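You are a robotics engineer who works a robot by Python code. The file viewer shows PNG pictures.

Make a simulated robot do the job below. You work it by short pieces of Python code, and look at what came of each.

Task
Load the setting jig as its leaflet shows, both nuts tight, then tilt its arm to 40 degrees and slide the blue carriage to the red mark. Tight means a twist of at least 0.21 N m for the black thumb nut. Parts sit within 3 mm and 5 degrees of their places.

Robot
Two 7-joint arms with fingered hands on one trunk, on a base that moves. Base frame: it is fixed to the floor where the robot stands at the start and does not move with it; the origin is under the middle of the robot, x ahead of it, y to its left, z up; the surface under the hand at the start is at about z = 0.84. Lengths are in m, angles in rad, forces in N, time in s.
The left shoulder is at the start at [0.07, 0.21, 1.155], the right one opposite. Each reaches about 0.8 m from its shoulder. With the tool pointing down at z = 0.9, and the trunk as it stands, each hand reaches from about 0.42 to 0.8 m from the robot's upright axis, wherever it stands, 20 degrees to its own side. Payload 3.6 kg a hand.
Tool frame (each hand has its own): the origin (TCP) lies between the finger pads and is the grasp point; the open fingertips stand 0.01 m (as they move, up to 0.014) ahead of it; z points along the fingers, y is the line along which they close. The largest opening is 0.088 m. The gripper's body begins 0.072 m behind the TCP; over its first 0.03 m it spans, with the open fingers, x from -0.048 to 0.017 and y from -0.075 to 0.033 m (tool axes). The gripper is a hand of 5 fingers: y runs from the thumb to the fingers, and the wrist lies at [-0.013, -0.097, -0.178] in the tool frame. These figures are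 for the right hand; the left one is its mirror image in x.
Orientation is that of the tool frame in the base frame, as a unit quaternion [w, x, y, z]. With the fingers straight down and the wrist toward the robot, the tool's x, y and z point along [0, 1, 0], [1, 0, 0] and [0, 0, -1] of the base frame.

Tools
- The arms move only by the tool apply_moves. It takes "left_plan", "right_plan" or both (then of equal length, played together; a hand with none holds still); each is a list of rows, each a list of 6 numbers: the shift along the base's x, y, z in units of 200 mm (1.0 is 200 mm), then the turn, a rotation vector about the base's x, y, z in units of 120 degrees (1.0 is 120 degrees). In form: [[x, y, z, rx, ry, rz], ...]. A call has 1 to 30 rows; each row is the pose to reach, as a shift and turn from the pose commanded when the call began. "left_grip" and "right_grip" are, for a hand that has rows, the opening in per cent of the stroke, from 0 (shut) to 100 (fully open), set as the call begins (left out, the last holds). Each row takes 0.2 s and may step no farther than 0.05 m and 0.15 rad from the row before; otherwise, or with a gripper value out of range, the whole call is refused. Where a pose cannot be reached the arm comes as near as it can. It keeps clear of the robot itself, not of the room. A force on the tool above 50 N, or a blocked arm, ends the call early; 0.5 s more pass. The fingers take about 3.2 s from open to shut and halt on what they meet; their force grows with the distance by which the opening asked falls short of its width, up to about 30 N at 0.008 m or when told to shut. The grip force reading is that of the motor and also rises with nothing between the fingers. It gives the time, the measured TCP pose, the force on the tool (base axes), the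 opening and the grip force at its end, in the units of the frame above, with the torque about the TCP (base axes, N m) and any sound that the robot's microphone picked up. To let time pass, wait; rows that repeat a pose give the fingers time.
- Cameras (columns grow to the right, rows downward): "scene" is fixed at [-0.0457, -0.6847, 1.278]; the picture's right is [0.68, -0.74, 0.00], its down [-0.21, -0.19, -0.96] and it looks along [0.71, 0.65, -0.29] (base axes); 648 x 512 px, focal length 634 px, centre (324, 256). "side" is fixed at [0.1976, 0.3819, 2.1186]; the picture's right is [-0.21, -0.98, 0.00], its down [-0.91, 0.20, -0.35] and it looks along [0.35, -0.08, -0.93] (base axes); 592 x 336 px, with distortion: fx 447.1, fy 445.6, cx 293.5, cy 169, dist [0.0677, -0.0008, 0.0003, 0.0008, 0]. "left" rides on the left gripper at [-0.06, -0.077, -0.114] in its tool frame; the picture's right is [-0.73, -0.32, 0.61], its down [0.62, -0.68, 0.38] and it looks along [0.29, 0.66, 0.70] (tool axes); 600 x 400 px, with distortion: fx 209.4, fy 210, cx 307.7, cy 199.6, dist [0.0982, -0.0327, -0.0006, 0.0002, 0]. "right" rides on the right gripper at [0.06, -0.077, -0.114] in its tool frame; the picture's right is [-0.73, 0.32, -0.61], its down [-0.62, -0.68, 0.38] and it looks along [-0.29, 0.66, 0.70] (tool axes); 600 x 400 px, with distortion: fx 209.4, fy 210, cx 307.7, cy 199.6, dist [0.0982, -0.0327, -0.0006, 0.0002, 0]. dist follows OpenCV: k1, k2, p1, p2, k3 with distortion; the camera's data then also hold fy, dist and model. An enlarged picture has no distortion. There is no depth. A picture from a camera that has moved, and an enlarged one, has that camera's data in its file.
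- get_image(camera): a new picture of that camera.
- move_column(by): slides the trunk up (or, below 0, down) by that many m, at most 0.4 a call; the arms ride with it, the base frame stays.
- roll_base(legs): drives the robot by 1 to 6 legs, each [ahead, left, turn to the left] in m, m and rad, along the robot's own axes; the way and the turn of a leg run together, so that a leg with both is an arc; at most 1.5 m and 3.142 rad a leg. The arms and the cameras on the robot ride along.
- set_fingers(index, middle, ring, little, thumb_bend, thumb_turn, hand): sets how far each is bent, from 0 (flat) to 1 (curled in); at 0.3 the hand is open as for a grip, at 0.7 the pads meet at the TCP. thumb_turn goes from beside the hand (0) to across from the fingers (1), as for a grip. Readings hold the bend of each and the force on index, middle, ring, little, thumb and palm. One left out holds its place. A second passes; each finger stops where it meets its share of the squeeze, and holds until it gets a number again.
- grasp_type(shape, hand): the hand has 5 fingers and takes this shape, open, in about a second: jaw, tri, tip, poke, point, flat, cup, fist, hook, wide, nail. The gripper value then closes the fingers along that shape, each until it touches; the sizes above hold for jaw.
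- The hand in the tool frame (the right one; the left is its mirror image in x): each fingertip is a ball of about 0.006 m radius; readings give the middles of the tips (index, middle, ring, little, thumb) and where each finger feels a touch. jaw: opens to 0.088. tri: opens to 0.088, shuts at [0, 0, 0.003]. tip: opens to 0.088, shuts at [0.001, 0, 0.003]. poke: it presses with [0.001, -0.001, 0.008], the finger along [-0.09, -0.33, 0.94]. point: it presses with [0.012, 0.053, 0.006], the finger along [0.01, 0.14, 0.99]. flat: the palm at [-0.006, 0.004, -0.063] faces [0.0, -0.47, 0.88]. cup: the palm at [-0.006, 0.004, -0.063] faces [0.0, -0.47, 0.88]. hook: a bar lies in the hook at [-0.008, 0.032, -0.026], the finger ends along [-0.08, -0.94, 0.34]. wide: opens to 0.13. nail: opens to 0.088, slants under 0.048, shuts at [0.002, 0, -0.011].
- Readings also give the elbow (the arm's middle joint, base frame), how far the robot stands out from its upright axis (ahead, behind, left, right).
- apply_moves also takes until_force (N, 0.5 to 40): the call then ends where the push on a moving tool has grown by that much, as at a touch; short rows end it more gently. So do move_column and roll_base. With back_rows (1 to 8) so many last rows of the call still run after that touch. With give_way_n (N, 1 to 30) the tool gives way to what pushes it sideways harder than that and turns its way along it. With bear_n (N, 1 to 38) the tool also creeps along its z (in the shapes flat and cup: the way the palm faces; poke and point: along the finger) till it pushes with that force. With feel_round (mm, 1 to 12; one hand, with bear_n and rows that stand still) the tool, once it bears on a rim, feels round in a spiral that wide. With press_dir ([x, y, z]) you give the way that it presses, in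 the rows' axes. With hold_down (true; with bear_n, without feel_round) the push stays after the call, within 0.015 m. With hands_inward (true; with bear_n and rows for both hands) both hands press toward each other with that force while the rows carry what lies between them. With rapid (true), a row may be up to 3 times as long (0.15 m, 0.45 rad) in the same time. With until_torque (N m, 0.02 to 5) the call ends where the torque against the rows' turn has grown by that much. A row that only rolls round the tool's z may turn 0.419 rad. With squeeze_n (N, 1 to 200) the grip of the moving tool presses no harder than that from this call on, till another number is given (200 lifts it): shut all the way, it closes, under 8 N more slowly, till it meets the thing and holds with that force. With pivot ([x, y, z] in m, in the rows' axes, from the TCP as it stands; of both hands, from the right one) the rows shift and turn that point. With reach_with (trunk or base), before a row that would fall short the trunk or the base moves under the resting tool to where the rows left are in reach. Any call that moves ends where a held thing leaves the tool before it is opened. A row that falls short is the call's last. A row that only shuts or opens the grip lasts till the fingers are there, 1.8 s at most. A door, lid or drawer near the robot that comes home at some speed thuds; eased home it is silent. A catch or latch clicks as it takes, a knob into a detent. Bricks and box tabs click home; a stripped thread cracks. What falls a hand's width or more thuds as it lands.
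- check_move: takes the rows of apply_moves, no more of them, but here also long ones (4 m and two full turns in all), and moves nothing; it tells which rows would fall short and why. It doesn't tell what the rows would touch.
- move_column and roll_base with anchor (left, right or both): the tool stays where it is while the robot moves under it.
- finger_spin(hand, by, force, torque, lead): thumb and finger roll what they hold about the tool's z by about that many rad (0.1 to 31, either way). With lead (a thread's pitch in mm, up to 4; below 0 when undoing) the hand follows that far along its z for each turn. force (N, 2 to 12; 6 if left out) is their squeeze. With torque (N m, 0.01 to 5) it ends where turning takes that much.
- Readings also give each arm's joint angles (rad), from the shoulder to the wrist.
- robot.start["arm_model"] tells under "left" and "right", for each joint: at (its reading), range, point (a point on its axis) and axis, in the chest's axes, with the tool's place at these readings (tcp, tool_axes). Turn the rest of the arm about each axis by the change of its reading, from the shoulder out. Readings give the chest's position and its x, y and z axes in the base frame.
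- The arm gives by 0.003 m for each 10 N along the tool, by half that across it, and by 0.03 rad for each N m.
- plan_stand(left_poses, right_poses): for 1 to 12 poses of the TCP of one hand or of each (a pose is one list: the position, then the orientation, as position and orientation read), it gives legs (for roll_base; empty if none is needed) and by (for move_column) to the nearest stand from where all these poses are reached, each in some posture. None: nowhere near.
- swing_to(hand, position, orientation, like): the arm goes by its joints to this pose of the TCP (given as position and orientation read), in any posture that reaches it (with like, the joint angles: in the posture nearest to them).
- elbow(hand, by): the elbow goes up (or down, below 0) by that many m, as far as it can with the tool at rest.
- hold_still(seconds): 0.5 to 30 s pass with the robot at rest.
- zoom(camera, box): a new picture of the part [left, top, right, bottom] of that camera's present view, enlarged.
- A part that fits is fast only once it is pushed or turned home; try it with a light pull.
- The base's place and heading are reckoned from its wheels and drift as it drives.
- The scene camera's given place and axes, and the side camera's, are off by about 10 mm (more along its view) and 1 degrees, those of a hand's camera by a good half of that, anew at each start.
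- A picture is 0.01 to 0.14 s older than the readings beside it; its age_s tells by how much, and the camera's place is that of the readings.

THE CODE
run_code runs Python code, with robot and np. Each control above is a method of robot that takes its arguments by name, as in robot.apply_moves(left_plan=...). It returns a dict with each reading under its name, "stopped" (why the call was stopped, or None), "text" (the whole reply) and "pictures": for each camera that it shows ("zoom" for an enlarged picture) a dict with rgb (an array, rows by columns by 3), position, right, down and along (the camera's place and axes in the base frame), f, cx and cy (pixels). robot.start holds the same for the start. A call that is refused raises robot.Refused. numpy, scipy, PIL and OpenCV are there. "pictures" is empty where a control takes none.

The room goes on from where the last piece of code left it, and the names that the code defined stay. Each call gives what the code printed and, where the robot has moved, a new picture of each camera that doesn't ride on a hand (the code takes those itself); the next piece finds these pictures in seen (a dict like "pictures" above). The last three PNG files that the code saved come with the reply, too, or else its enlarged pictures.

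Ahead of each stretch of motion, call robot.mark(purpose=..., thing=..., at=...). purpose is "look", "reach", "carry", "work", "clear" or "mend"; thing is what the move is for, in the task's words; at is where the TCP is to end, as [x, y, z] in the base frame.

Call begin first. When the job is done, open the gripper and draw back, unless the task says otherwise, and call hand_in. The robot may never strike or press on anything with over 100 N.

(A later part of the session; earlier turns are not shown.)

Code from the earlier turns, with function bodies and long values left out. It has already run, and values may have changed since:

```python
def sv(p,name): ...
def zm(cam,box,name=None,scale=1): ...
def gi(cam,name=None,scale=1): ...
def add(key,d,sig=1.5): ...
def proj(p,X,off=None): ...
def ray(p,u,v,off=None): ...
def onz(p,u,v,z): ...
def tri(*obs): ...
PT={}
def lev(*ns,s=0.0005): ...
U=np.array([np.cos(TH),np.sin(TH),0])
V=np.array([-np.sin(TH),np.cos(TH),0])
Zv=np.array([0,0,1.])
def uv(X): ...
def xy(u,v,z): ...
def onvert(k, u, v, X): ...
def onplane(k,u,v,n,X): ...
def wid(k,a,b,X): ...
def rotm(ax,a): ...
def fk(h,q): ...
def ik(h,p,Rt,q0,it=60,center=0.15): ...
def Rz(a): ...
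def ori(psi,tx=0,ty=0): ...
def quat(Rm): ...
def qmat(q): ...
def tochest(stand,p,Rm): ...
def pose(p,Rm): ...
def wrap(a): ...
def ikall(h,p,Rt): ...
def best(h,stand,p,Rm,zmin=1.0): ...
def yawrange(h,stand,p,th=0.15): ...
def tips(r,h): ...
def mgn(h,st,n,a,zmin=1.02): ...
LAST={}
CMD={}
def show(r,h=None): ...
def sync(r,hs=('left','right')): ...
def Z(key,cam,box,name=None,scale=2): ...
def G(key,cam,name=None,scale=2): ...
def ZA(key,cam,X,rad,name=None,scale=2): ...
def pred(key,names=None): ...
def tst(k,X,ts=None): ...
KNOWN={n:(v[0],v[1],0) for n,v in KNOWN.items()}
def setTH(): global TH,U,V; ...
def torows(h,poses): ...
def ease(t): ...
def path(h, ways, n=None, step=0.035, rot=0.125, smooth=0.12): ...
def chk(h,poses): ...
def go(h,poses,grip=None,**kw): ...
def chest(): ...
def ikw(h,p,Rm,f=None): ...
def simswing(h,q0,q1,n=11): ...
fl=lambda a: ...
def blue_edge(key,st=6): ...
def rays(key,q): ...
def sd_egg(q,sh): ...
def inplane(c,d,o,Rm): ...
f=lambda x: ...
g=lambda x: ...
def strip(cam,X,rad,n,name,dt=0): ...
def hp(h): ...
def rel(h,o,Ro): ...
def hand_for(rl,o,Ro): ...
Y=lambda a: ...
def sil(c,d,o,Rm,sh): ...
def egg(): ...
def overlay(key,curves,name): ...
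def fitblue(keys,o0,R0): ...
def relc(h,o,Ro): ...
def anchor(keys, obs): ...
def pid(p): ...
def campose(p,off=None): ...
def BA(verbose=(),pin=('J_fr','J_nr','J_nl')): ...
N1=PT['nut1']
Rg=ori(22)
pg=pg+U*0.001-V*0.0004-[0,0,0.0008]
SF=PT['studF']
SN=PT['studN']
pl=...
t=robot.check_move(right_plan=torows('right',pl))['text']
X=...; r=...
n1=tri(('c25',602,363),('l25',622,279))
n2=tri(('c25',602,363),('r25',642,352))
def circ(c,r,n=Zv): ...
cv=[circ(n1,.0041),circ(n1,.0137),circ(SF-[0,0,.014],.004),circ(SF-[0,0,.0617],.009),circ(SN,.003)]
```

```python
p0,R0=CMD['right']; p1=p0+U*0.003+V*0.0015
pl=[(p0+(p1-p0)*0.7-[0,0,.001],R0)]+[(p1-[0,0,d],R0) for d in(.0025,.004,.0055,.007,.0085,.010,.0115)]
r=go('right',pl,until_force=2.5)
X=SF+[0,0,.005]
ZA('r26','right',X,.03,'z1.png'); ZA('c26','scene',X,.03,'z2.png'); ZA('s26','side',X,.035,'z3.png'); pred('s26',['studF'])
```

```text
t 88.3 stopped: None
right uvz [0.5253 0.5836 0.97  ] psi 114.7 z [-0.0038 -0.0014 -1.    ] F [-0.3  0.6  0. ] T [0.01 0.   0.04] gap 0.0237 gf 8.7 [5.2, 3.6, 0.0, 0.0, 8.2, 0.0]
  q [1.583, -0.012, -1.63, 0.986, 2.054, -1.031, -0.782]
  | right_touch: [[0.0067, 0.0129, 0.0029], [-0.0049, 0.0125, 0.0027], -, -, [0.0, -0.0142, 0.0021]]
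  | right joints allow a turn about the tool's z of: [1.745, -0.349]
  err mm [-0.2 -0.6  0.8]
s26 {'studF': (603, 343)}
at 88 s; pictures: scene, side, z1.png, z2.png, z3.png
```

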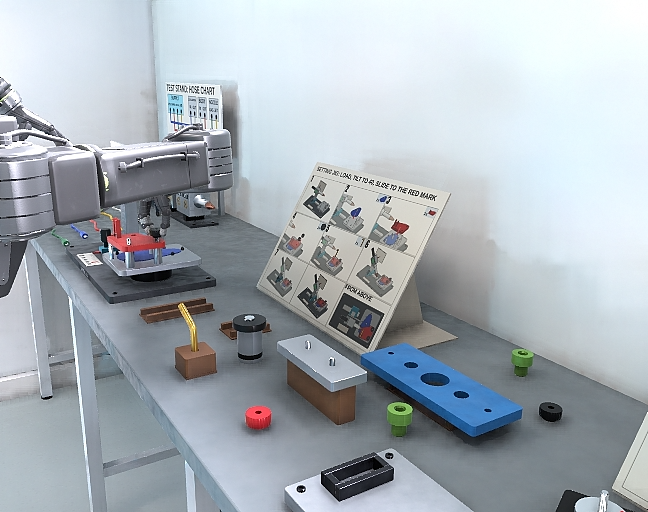

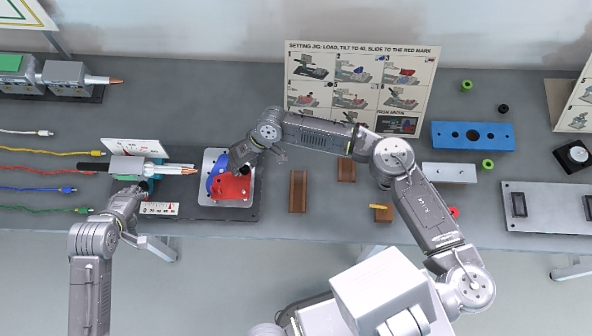

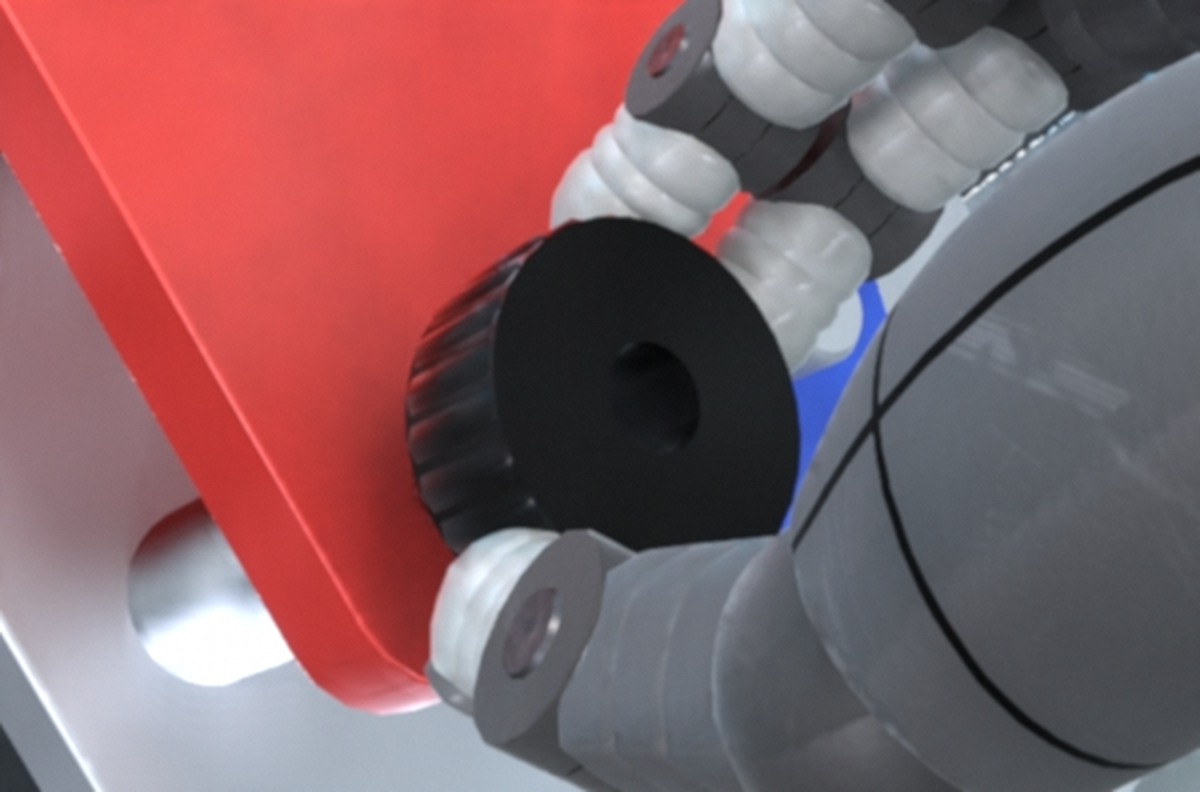

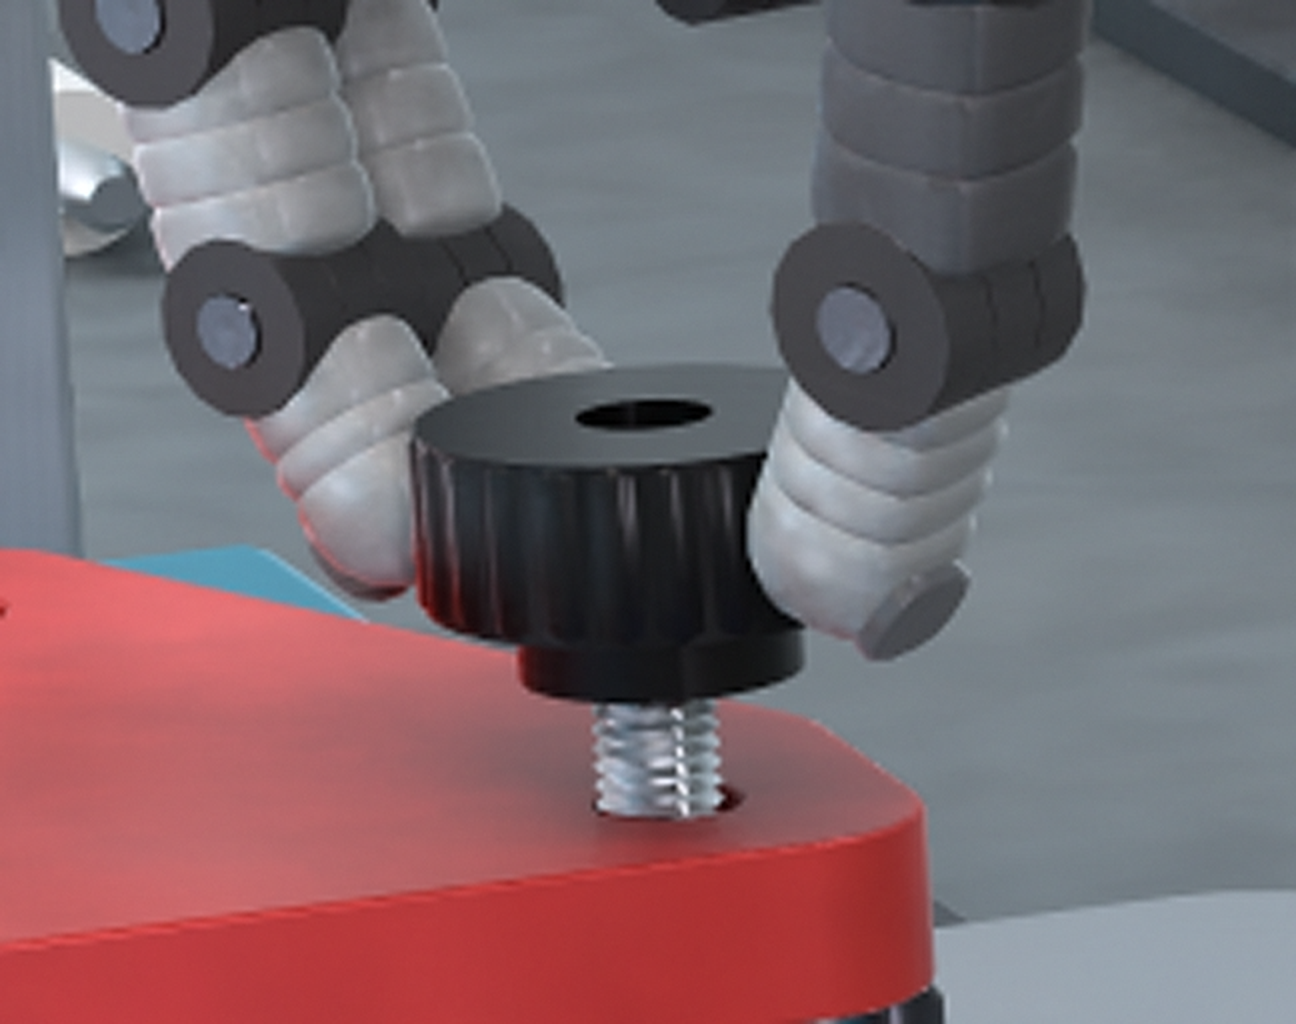

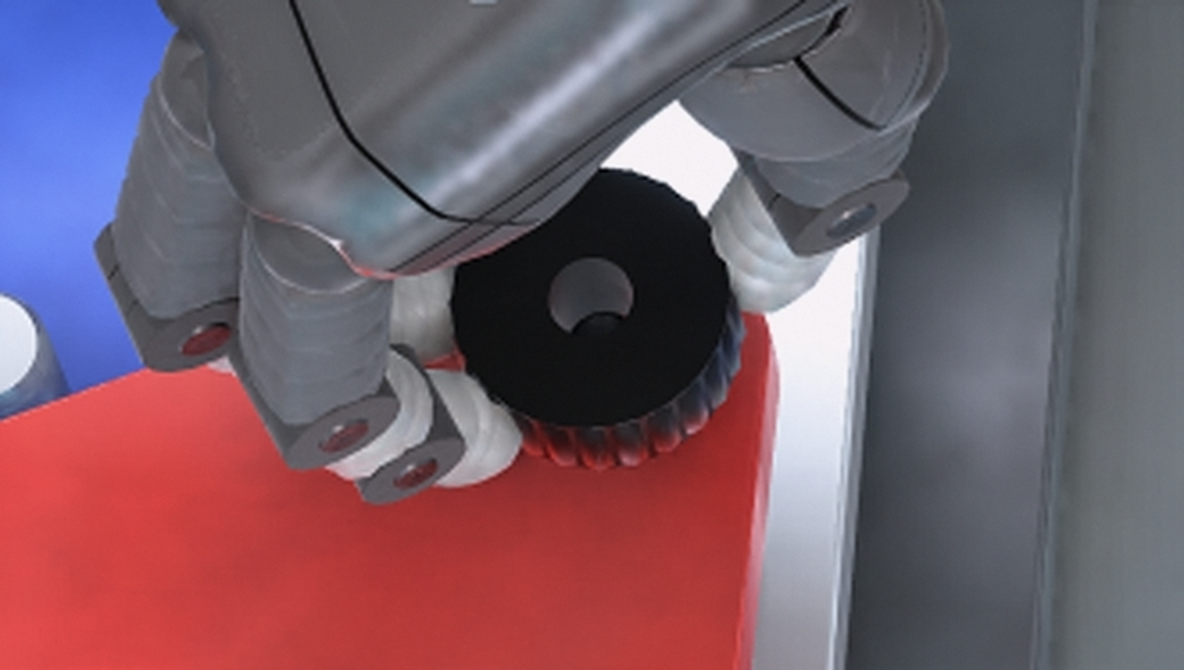

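```python
p1,R0=CMD['right']
r=go('right',[(p1-[0,0,d],R0) for d in np.arange(0.001,0.0091,0.001)],until_force=2.5)
ZA('c27','scene',X,.03,'z1.png')
```

```text
t 90.1 stopped: stopped in row 7 (right hand): the force on the tool changed by as much as was asked; the commanded pose now lies on the row's line, as far along as the tool got
right uvz [0.5244 0.5837 0.9663] psi 114.7 z [-0.0038 -0.0014 -1.    ] F [-1.3  0.2 -0.4] T [ 0.02  0.01 -0.03] gap 0.0238 gf 8.3 [5.0, 4.4, 0.0, 0.0, 8.0, 0.0]
  q [1.576, -0.012, -1.63, 0.986, 2.047, -1.028, -0.782]
  | right_touch: [[0.0057, 0.0129, 0.0032], [-0.0051, 0.0121, 0.0033], -, -, [0.0001, -0.0143, 0.0022]]
  | right joints allow a turn about the tool's z of: [1.92, -0.349]
  | stopped in row 7 (right hand): the force on the tool changed by as much as was asked; the commanded pose now lies on the row's line, as far along as the tool got
at 90 s; pictures: scene, side, z1.png
```

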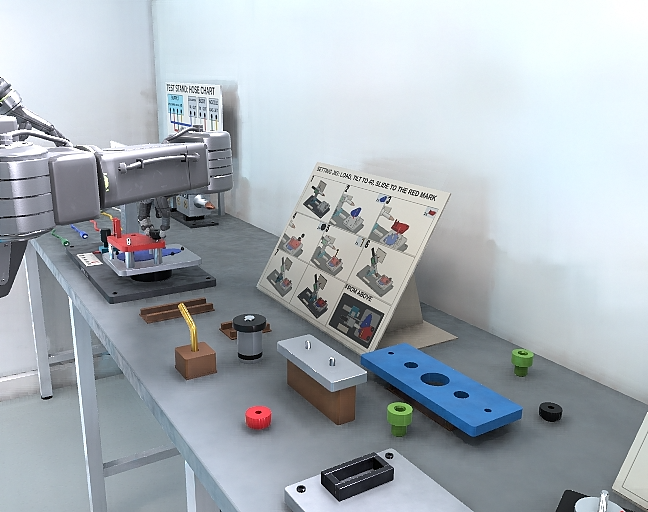

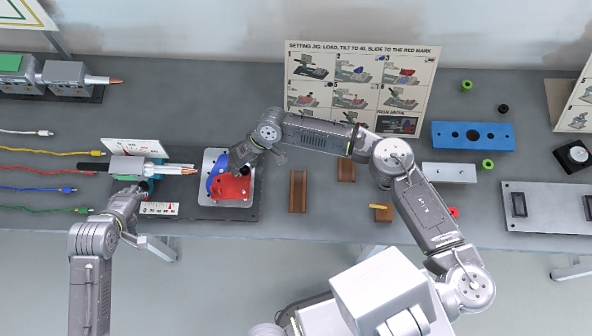

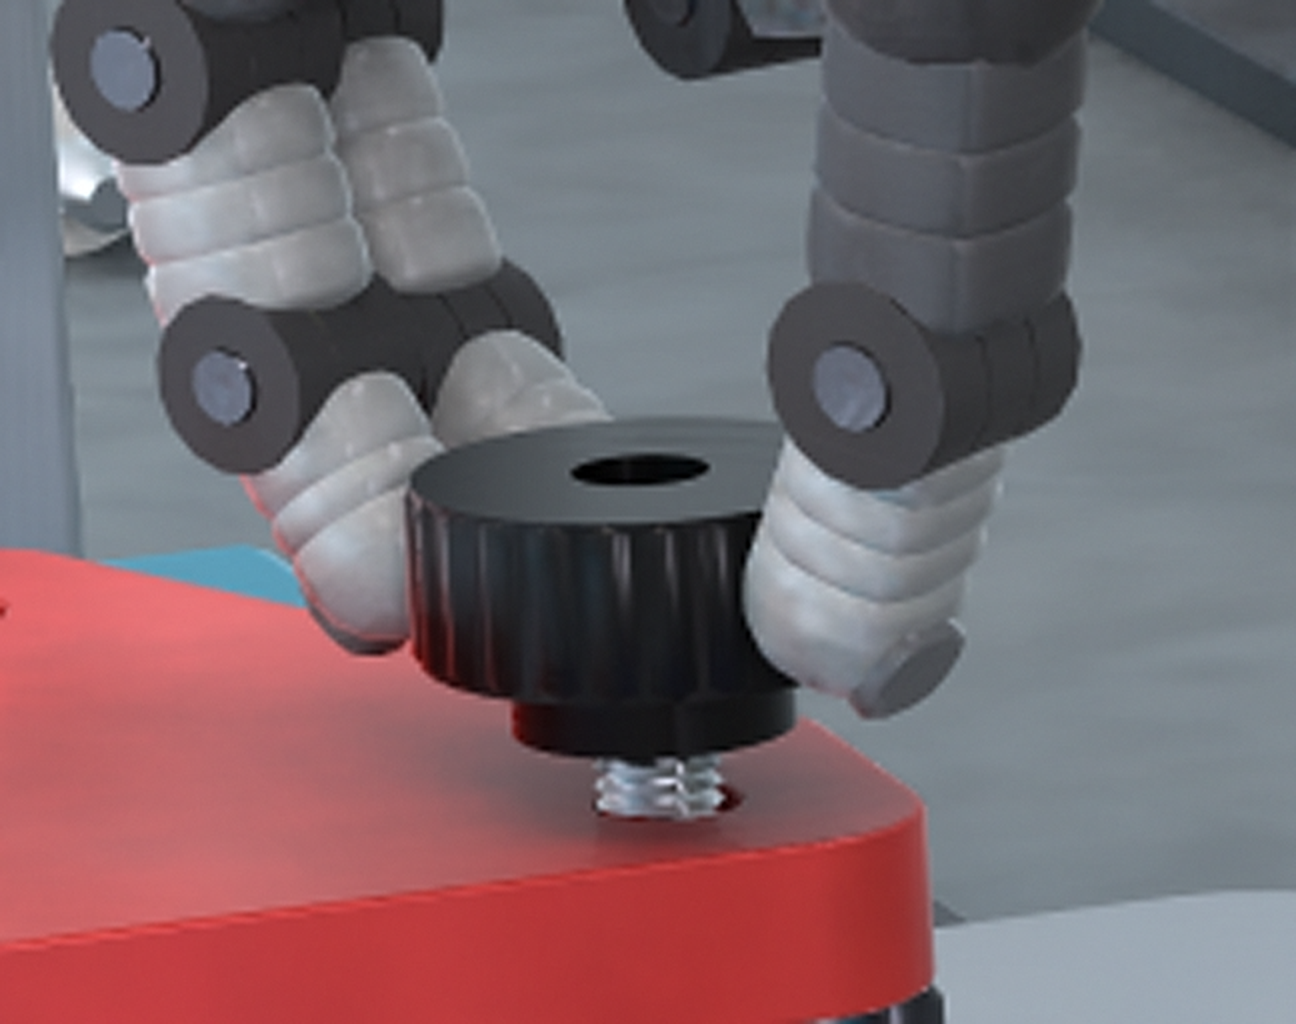

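```python
pN,RN=CMD['right']
robot.mark(purpose='work',thing='black thumb nut',at=fl(pN-[0,0,.005]))
r=go('right',[(pN,RN),(pN,RN),(pN,RN),(pN+[0,0,.003],RN),(pN+[0,0,.012],RN),(pN+[0,0,.02],RN)],grip=45)
r=robot.grasp_type(shape='tip',hand='right'); show(r,'right')
r=go('right',[(pN+[0,0,d],RN) for d in(.019,.017,.014,.011,.008,.005,.002,0,-.0005)],grip=42); print(r['right_fingertips'])
ZA('c28','scene',X,.03,'z1.png'); ZA('r28','right',X,.03,'z2.png'); ZA('s28','side',X,.035,'z3.png')
```

```text
t 92.7 stopped: None
right uvz [0.5241 0.5862 0.9858] psi 114.7 z [-0.0038 -0.0014 -1.    ] F [ 0.2  0.1 -0.9] T [0.   0.03 0.  ] gap 0.0399 gf 0.1 [0.0, 0.0, 0.0, 0.0, 0.1, 0.0]
  q [1.604, -0.017, -1.607, 0.977, 2.053, -1.059, -0.77]
  | right joints allow a turn about the tool's z of: [1.92, -0.349]
  err mm [-0.3  2.5 -0.5]
t 93.5 stopped: None
right uvz [0.5241 0.5862 0.9856] psi 114.7 z [-0.0038 -0.0014 -1.    ] F [ 0.8  0.1 -0.2] T [-0.01  0.01 -0.03] gap 0.0805 gf 0.0 [0.1, 0.0, 0.1, 0.0, 0.1, 0.0]
  q [1.602, -0.017, -1.607, 0.977, 2.053, -1.059, -0.77]
t 95.8 stopped: None
right uvz [0.5243 0.5845 0.9663] psi 114.7 z [-0.0038 -0.0014 -1.    ] F [-0.2 -0.4 -0.8] T [ 0.02  0.03 -0.03] gap 0.0373 gf 0.1 [0.0, 0.1, 0.0, 0.1, 0.1, 0.0]
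  q [1.566, -0.016, -1.614, 0.983, 2.03, -1.035, -0.78]
  | right joints allow a turn about the tool's z of: [1.92, -0.349]
  err mm [-0.   0.8  0.5]
[[-0.0003, 0.0252, 0.0036], [-0.007, -0.003, -0.0397], [-0.0213, -0.0059, -0.0464], [-0.0309, -0.0076, -0.0516], [0.0004, -0.0249, 0.0024]]
at 96 s; pictures: scene, side, z1.png, z2.png, z3.png
```

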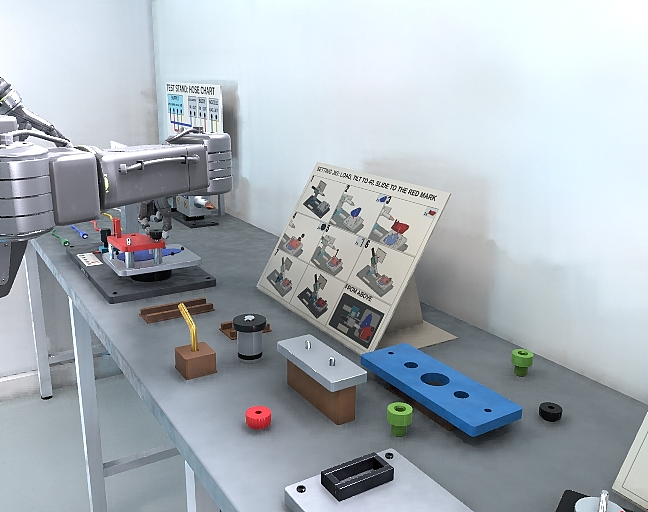

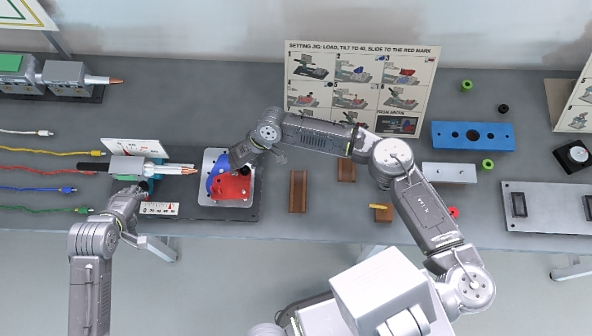

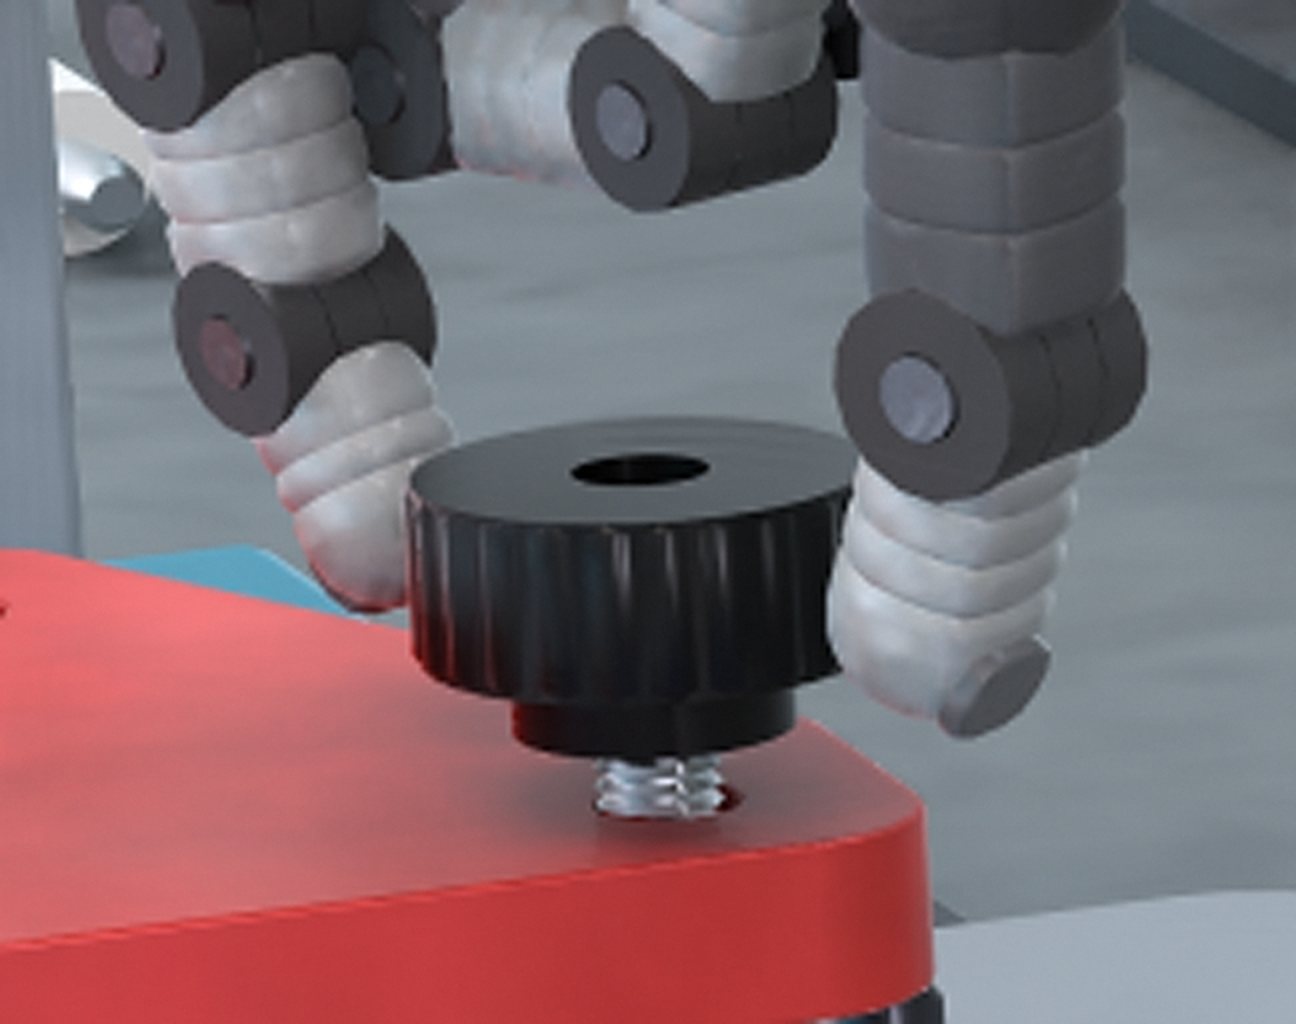

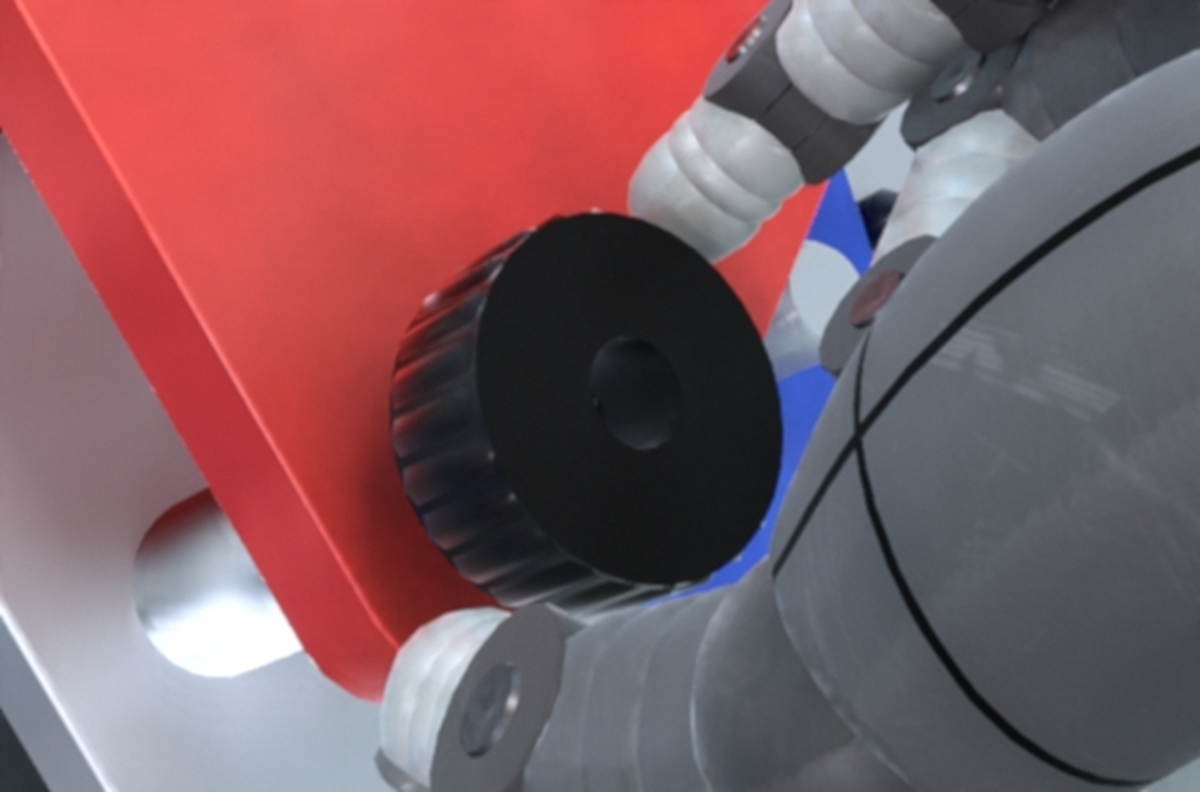

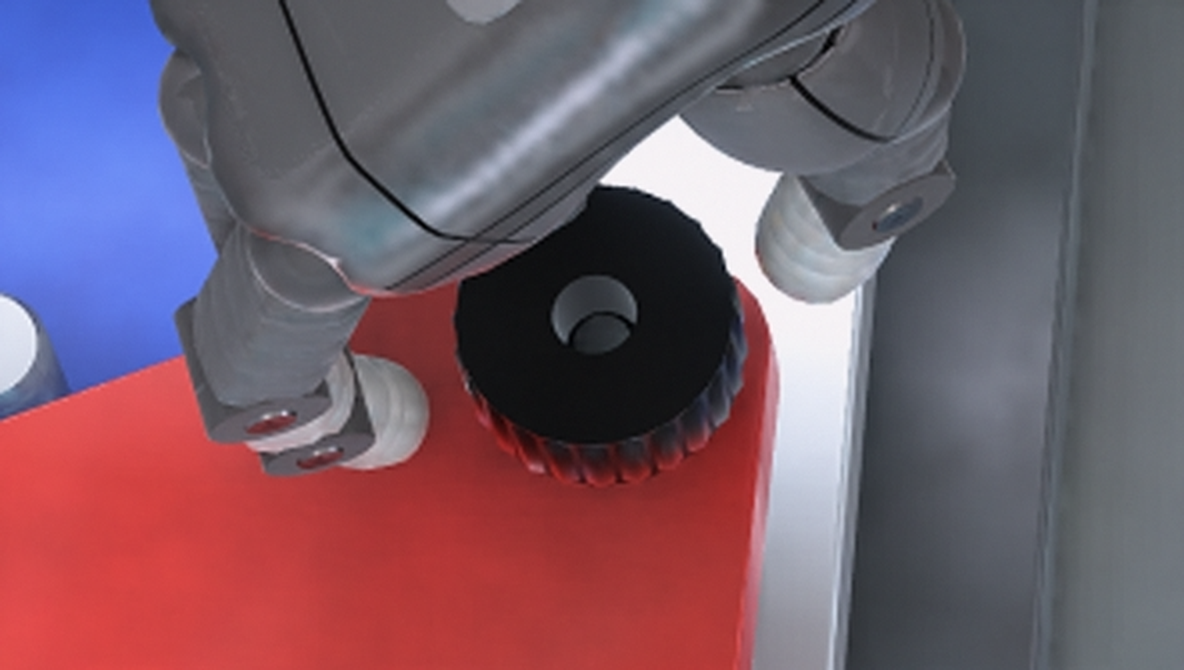

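```python
r=robot.finger_spin(hand='right',by=6.3,force=6,torque=0.1,lead=1.25); show(r,'right'); sync(r,['right'])
ZA('c29','scene',X,.03,'z1.png'); ZA('r29','right',X,.03,'z2.png')
```

```text
t 118.5 stopped: None
right uvz [0.5249 0.583  0.9643] psi 114.7 z [-0.0031 -0.0032 -1.    ] F [-0.  -0.3 -1.6] T [0.   0.   0.01] gap 0.0244 gf 0.1 [0.0, 0.0, 0.0, 0.0, 0.1, 0.1]
  q [1.566, -0.014, -1.614, 0.983, 2.028, -1.035, -0.78]
  | left_mean force: [-0.17, -0.03, 0.07]
  | right_mean force: [-0.15, -0.38, 0.11]
  | fingers rolled: 6.336
  | strokes: 10
at 119 s; pictures: scene, side, z1.png, z2.png
```

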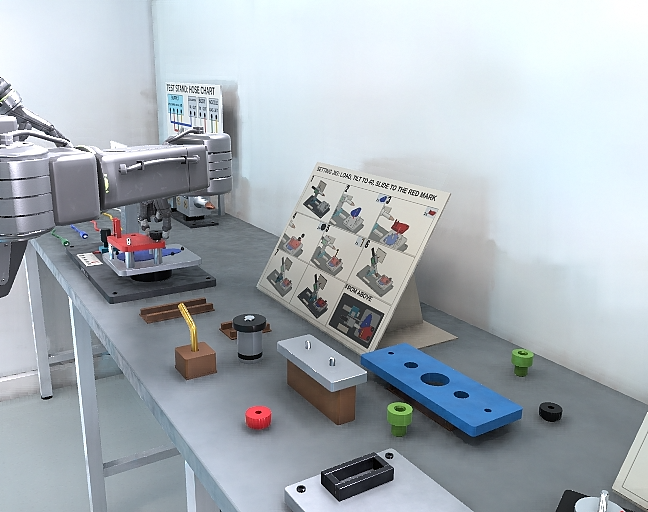

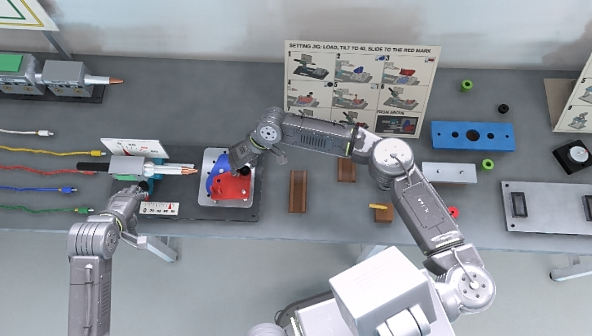

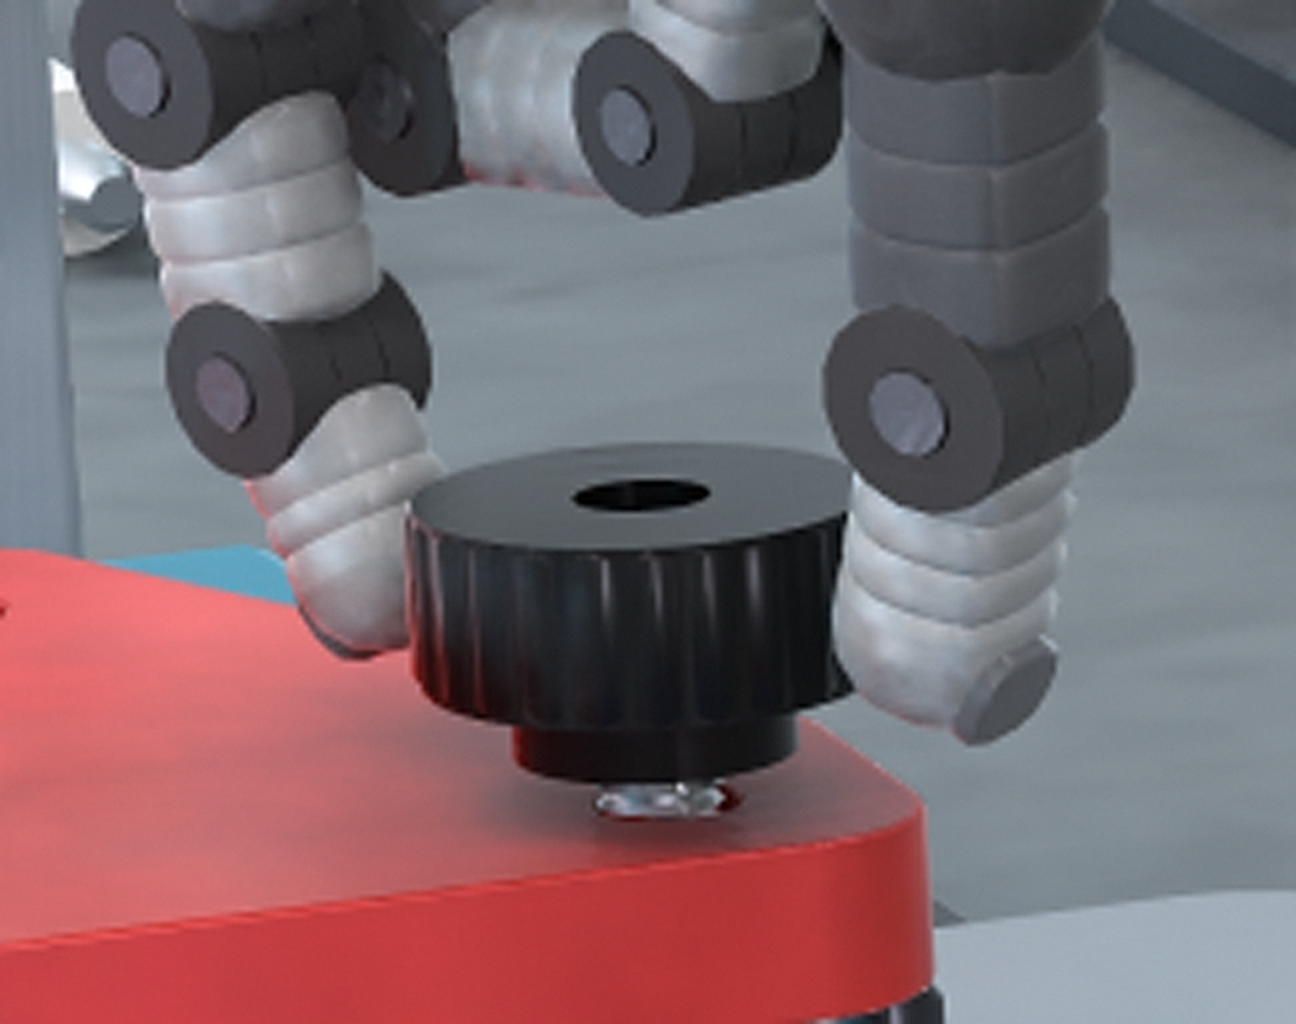

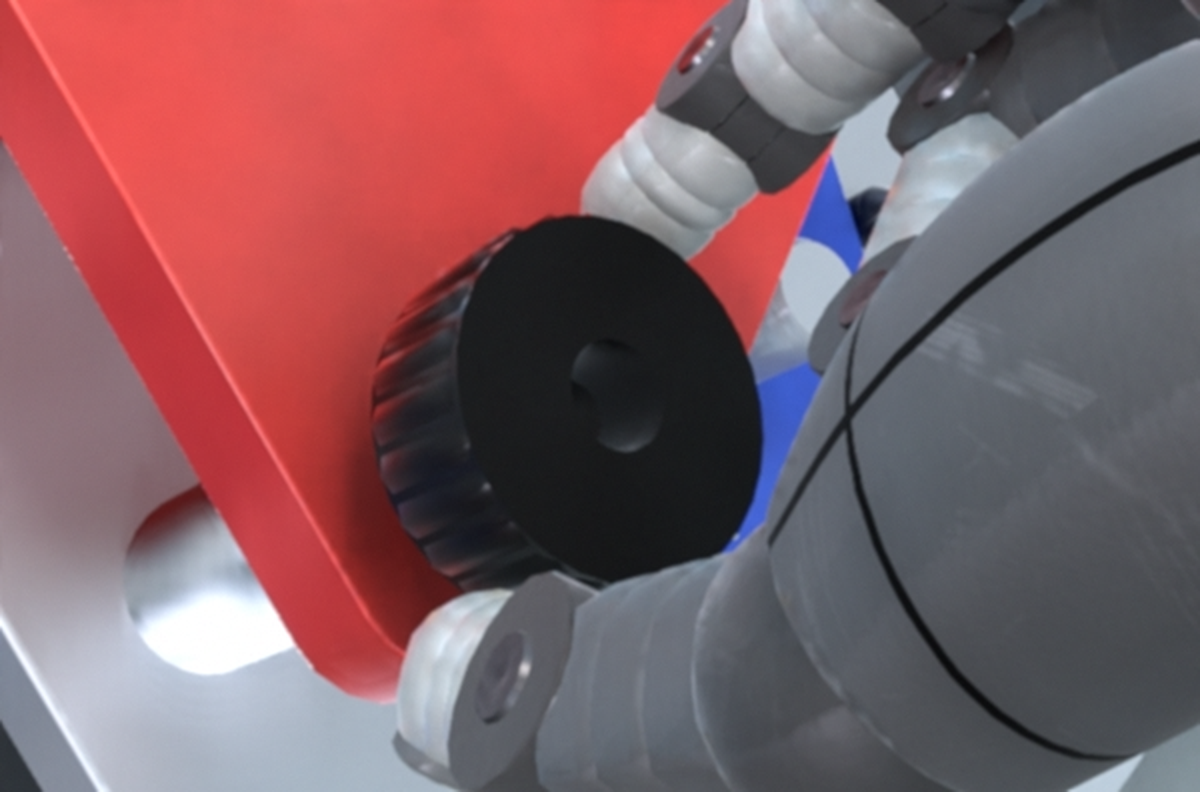

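```python
r=robot.finger_spin(hand='right',by=17,force=7,torque=0.3,lead=1.5); show(r,'right'); sync(r,['right'])
ZA('c30','scene',X,.03,'z1.png'); ZA('r30','right',X,.03,'z2.png')
```

```text
t 178.1 stopped: None
right uvz [0.526  0.5833 0.9619] psi 114.7 z [-0.0031 -0.0032 -1.    ] F [ 1.  -1.  -0.3] T [-0.03 -0.02 -0.03] gap 0.0304 gf 0.0 [0.1, 0.0, 0.0, 0.1, 0.0, 0.0]
  q [1.557, -0.016, -1.616, 0.981, 2.025, -1.03, -0.784]
  | left_mean force: [0.07, 0.11, 0.0]
  | right_mean force: [0.68, -0.36, -0.04]
  | fingers rolled: 16.965
  | strokes: 29
at 178 s; pictures: scene, side, z1.png, z2.png
```

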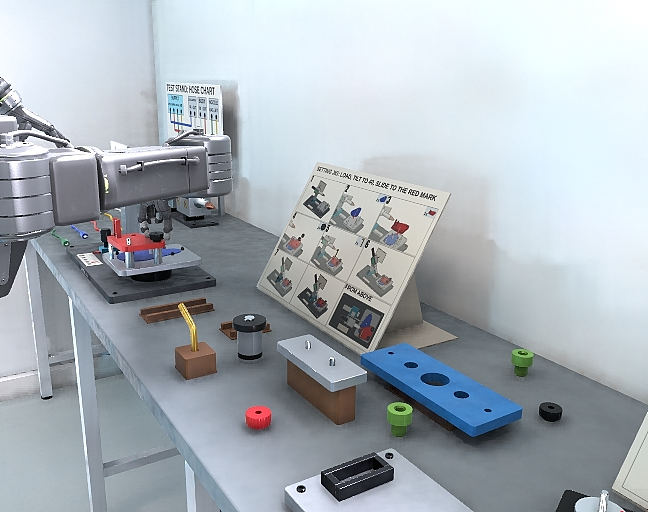

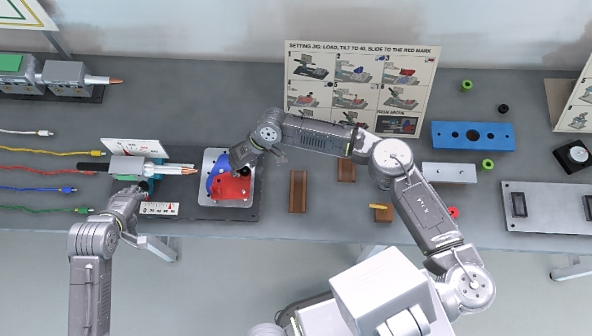

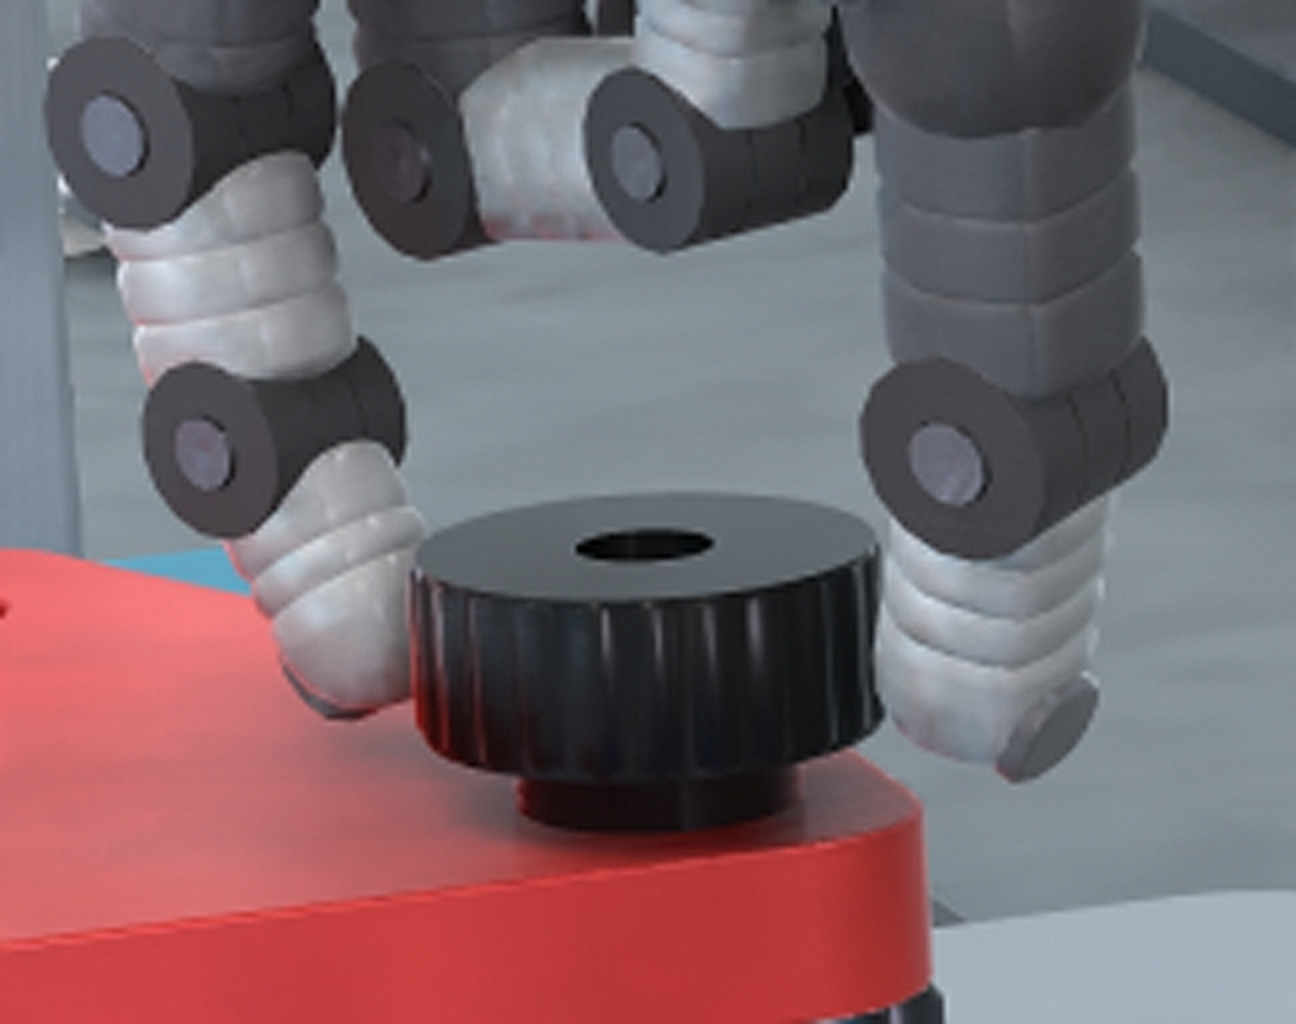

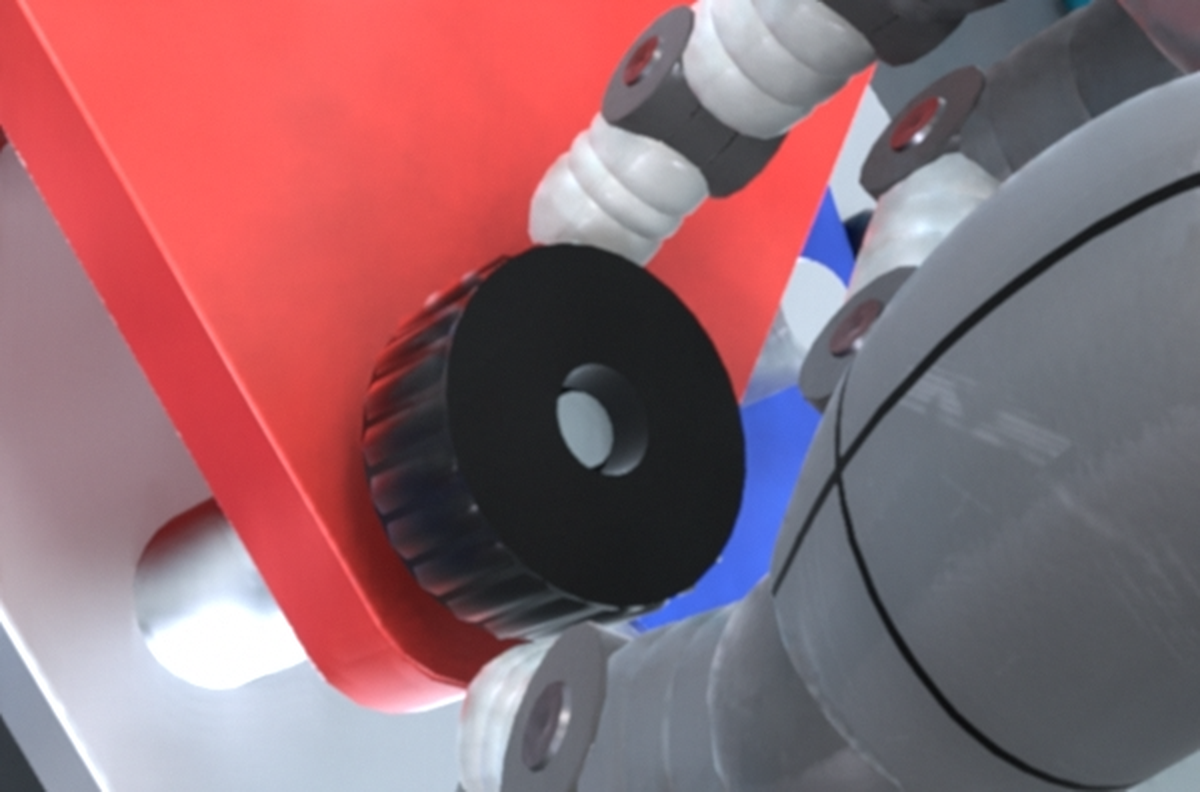

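```python
r=robot.finger_spin(hand='right',by=3,force=10,torque=0.3,lead=1.25); show(r,'right'); sync(r,['right'])
ZA('c31','scene',X,.03,'z1.png'); ZA('r31','right',X,.03,'z2.png')
```

```text
t 209.1 stopped: None
right uvz [0.5275 0.5715 0.9536] psi 53.8 z [ 0.0086  0.0025 -1.    ] F [ 0.2 -0.1  0.1] T [-0.01 -0.05 -0.04] gap 0.0547 gf 0.0 [0.1, 0.1, 0.0, 0.1, 0.0, 0.0]
  q [1.667, 0.075, -1.777, 1.471, 1.131, -0.97, 1.009]
  | left_mean force: [-0.01, 0.01, -0.02]
  | right_mean force: [-0.2, -1.24, 1.41]
  | fingers rolled: 3.002
  | strokes: 5
at 209 s; pictures: scene, side, z1.png, z2.png
```

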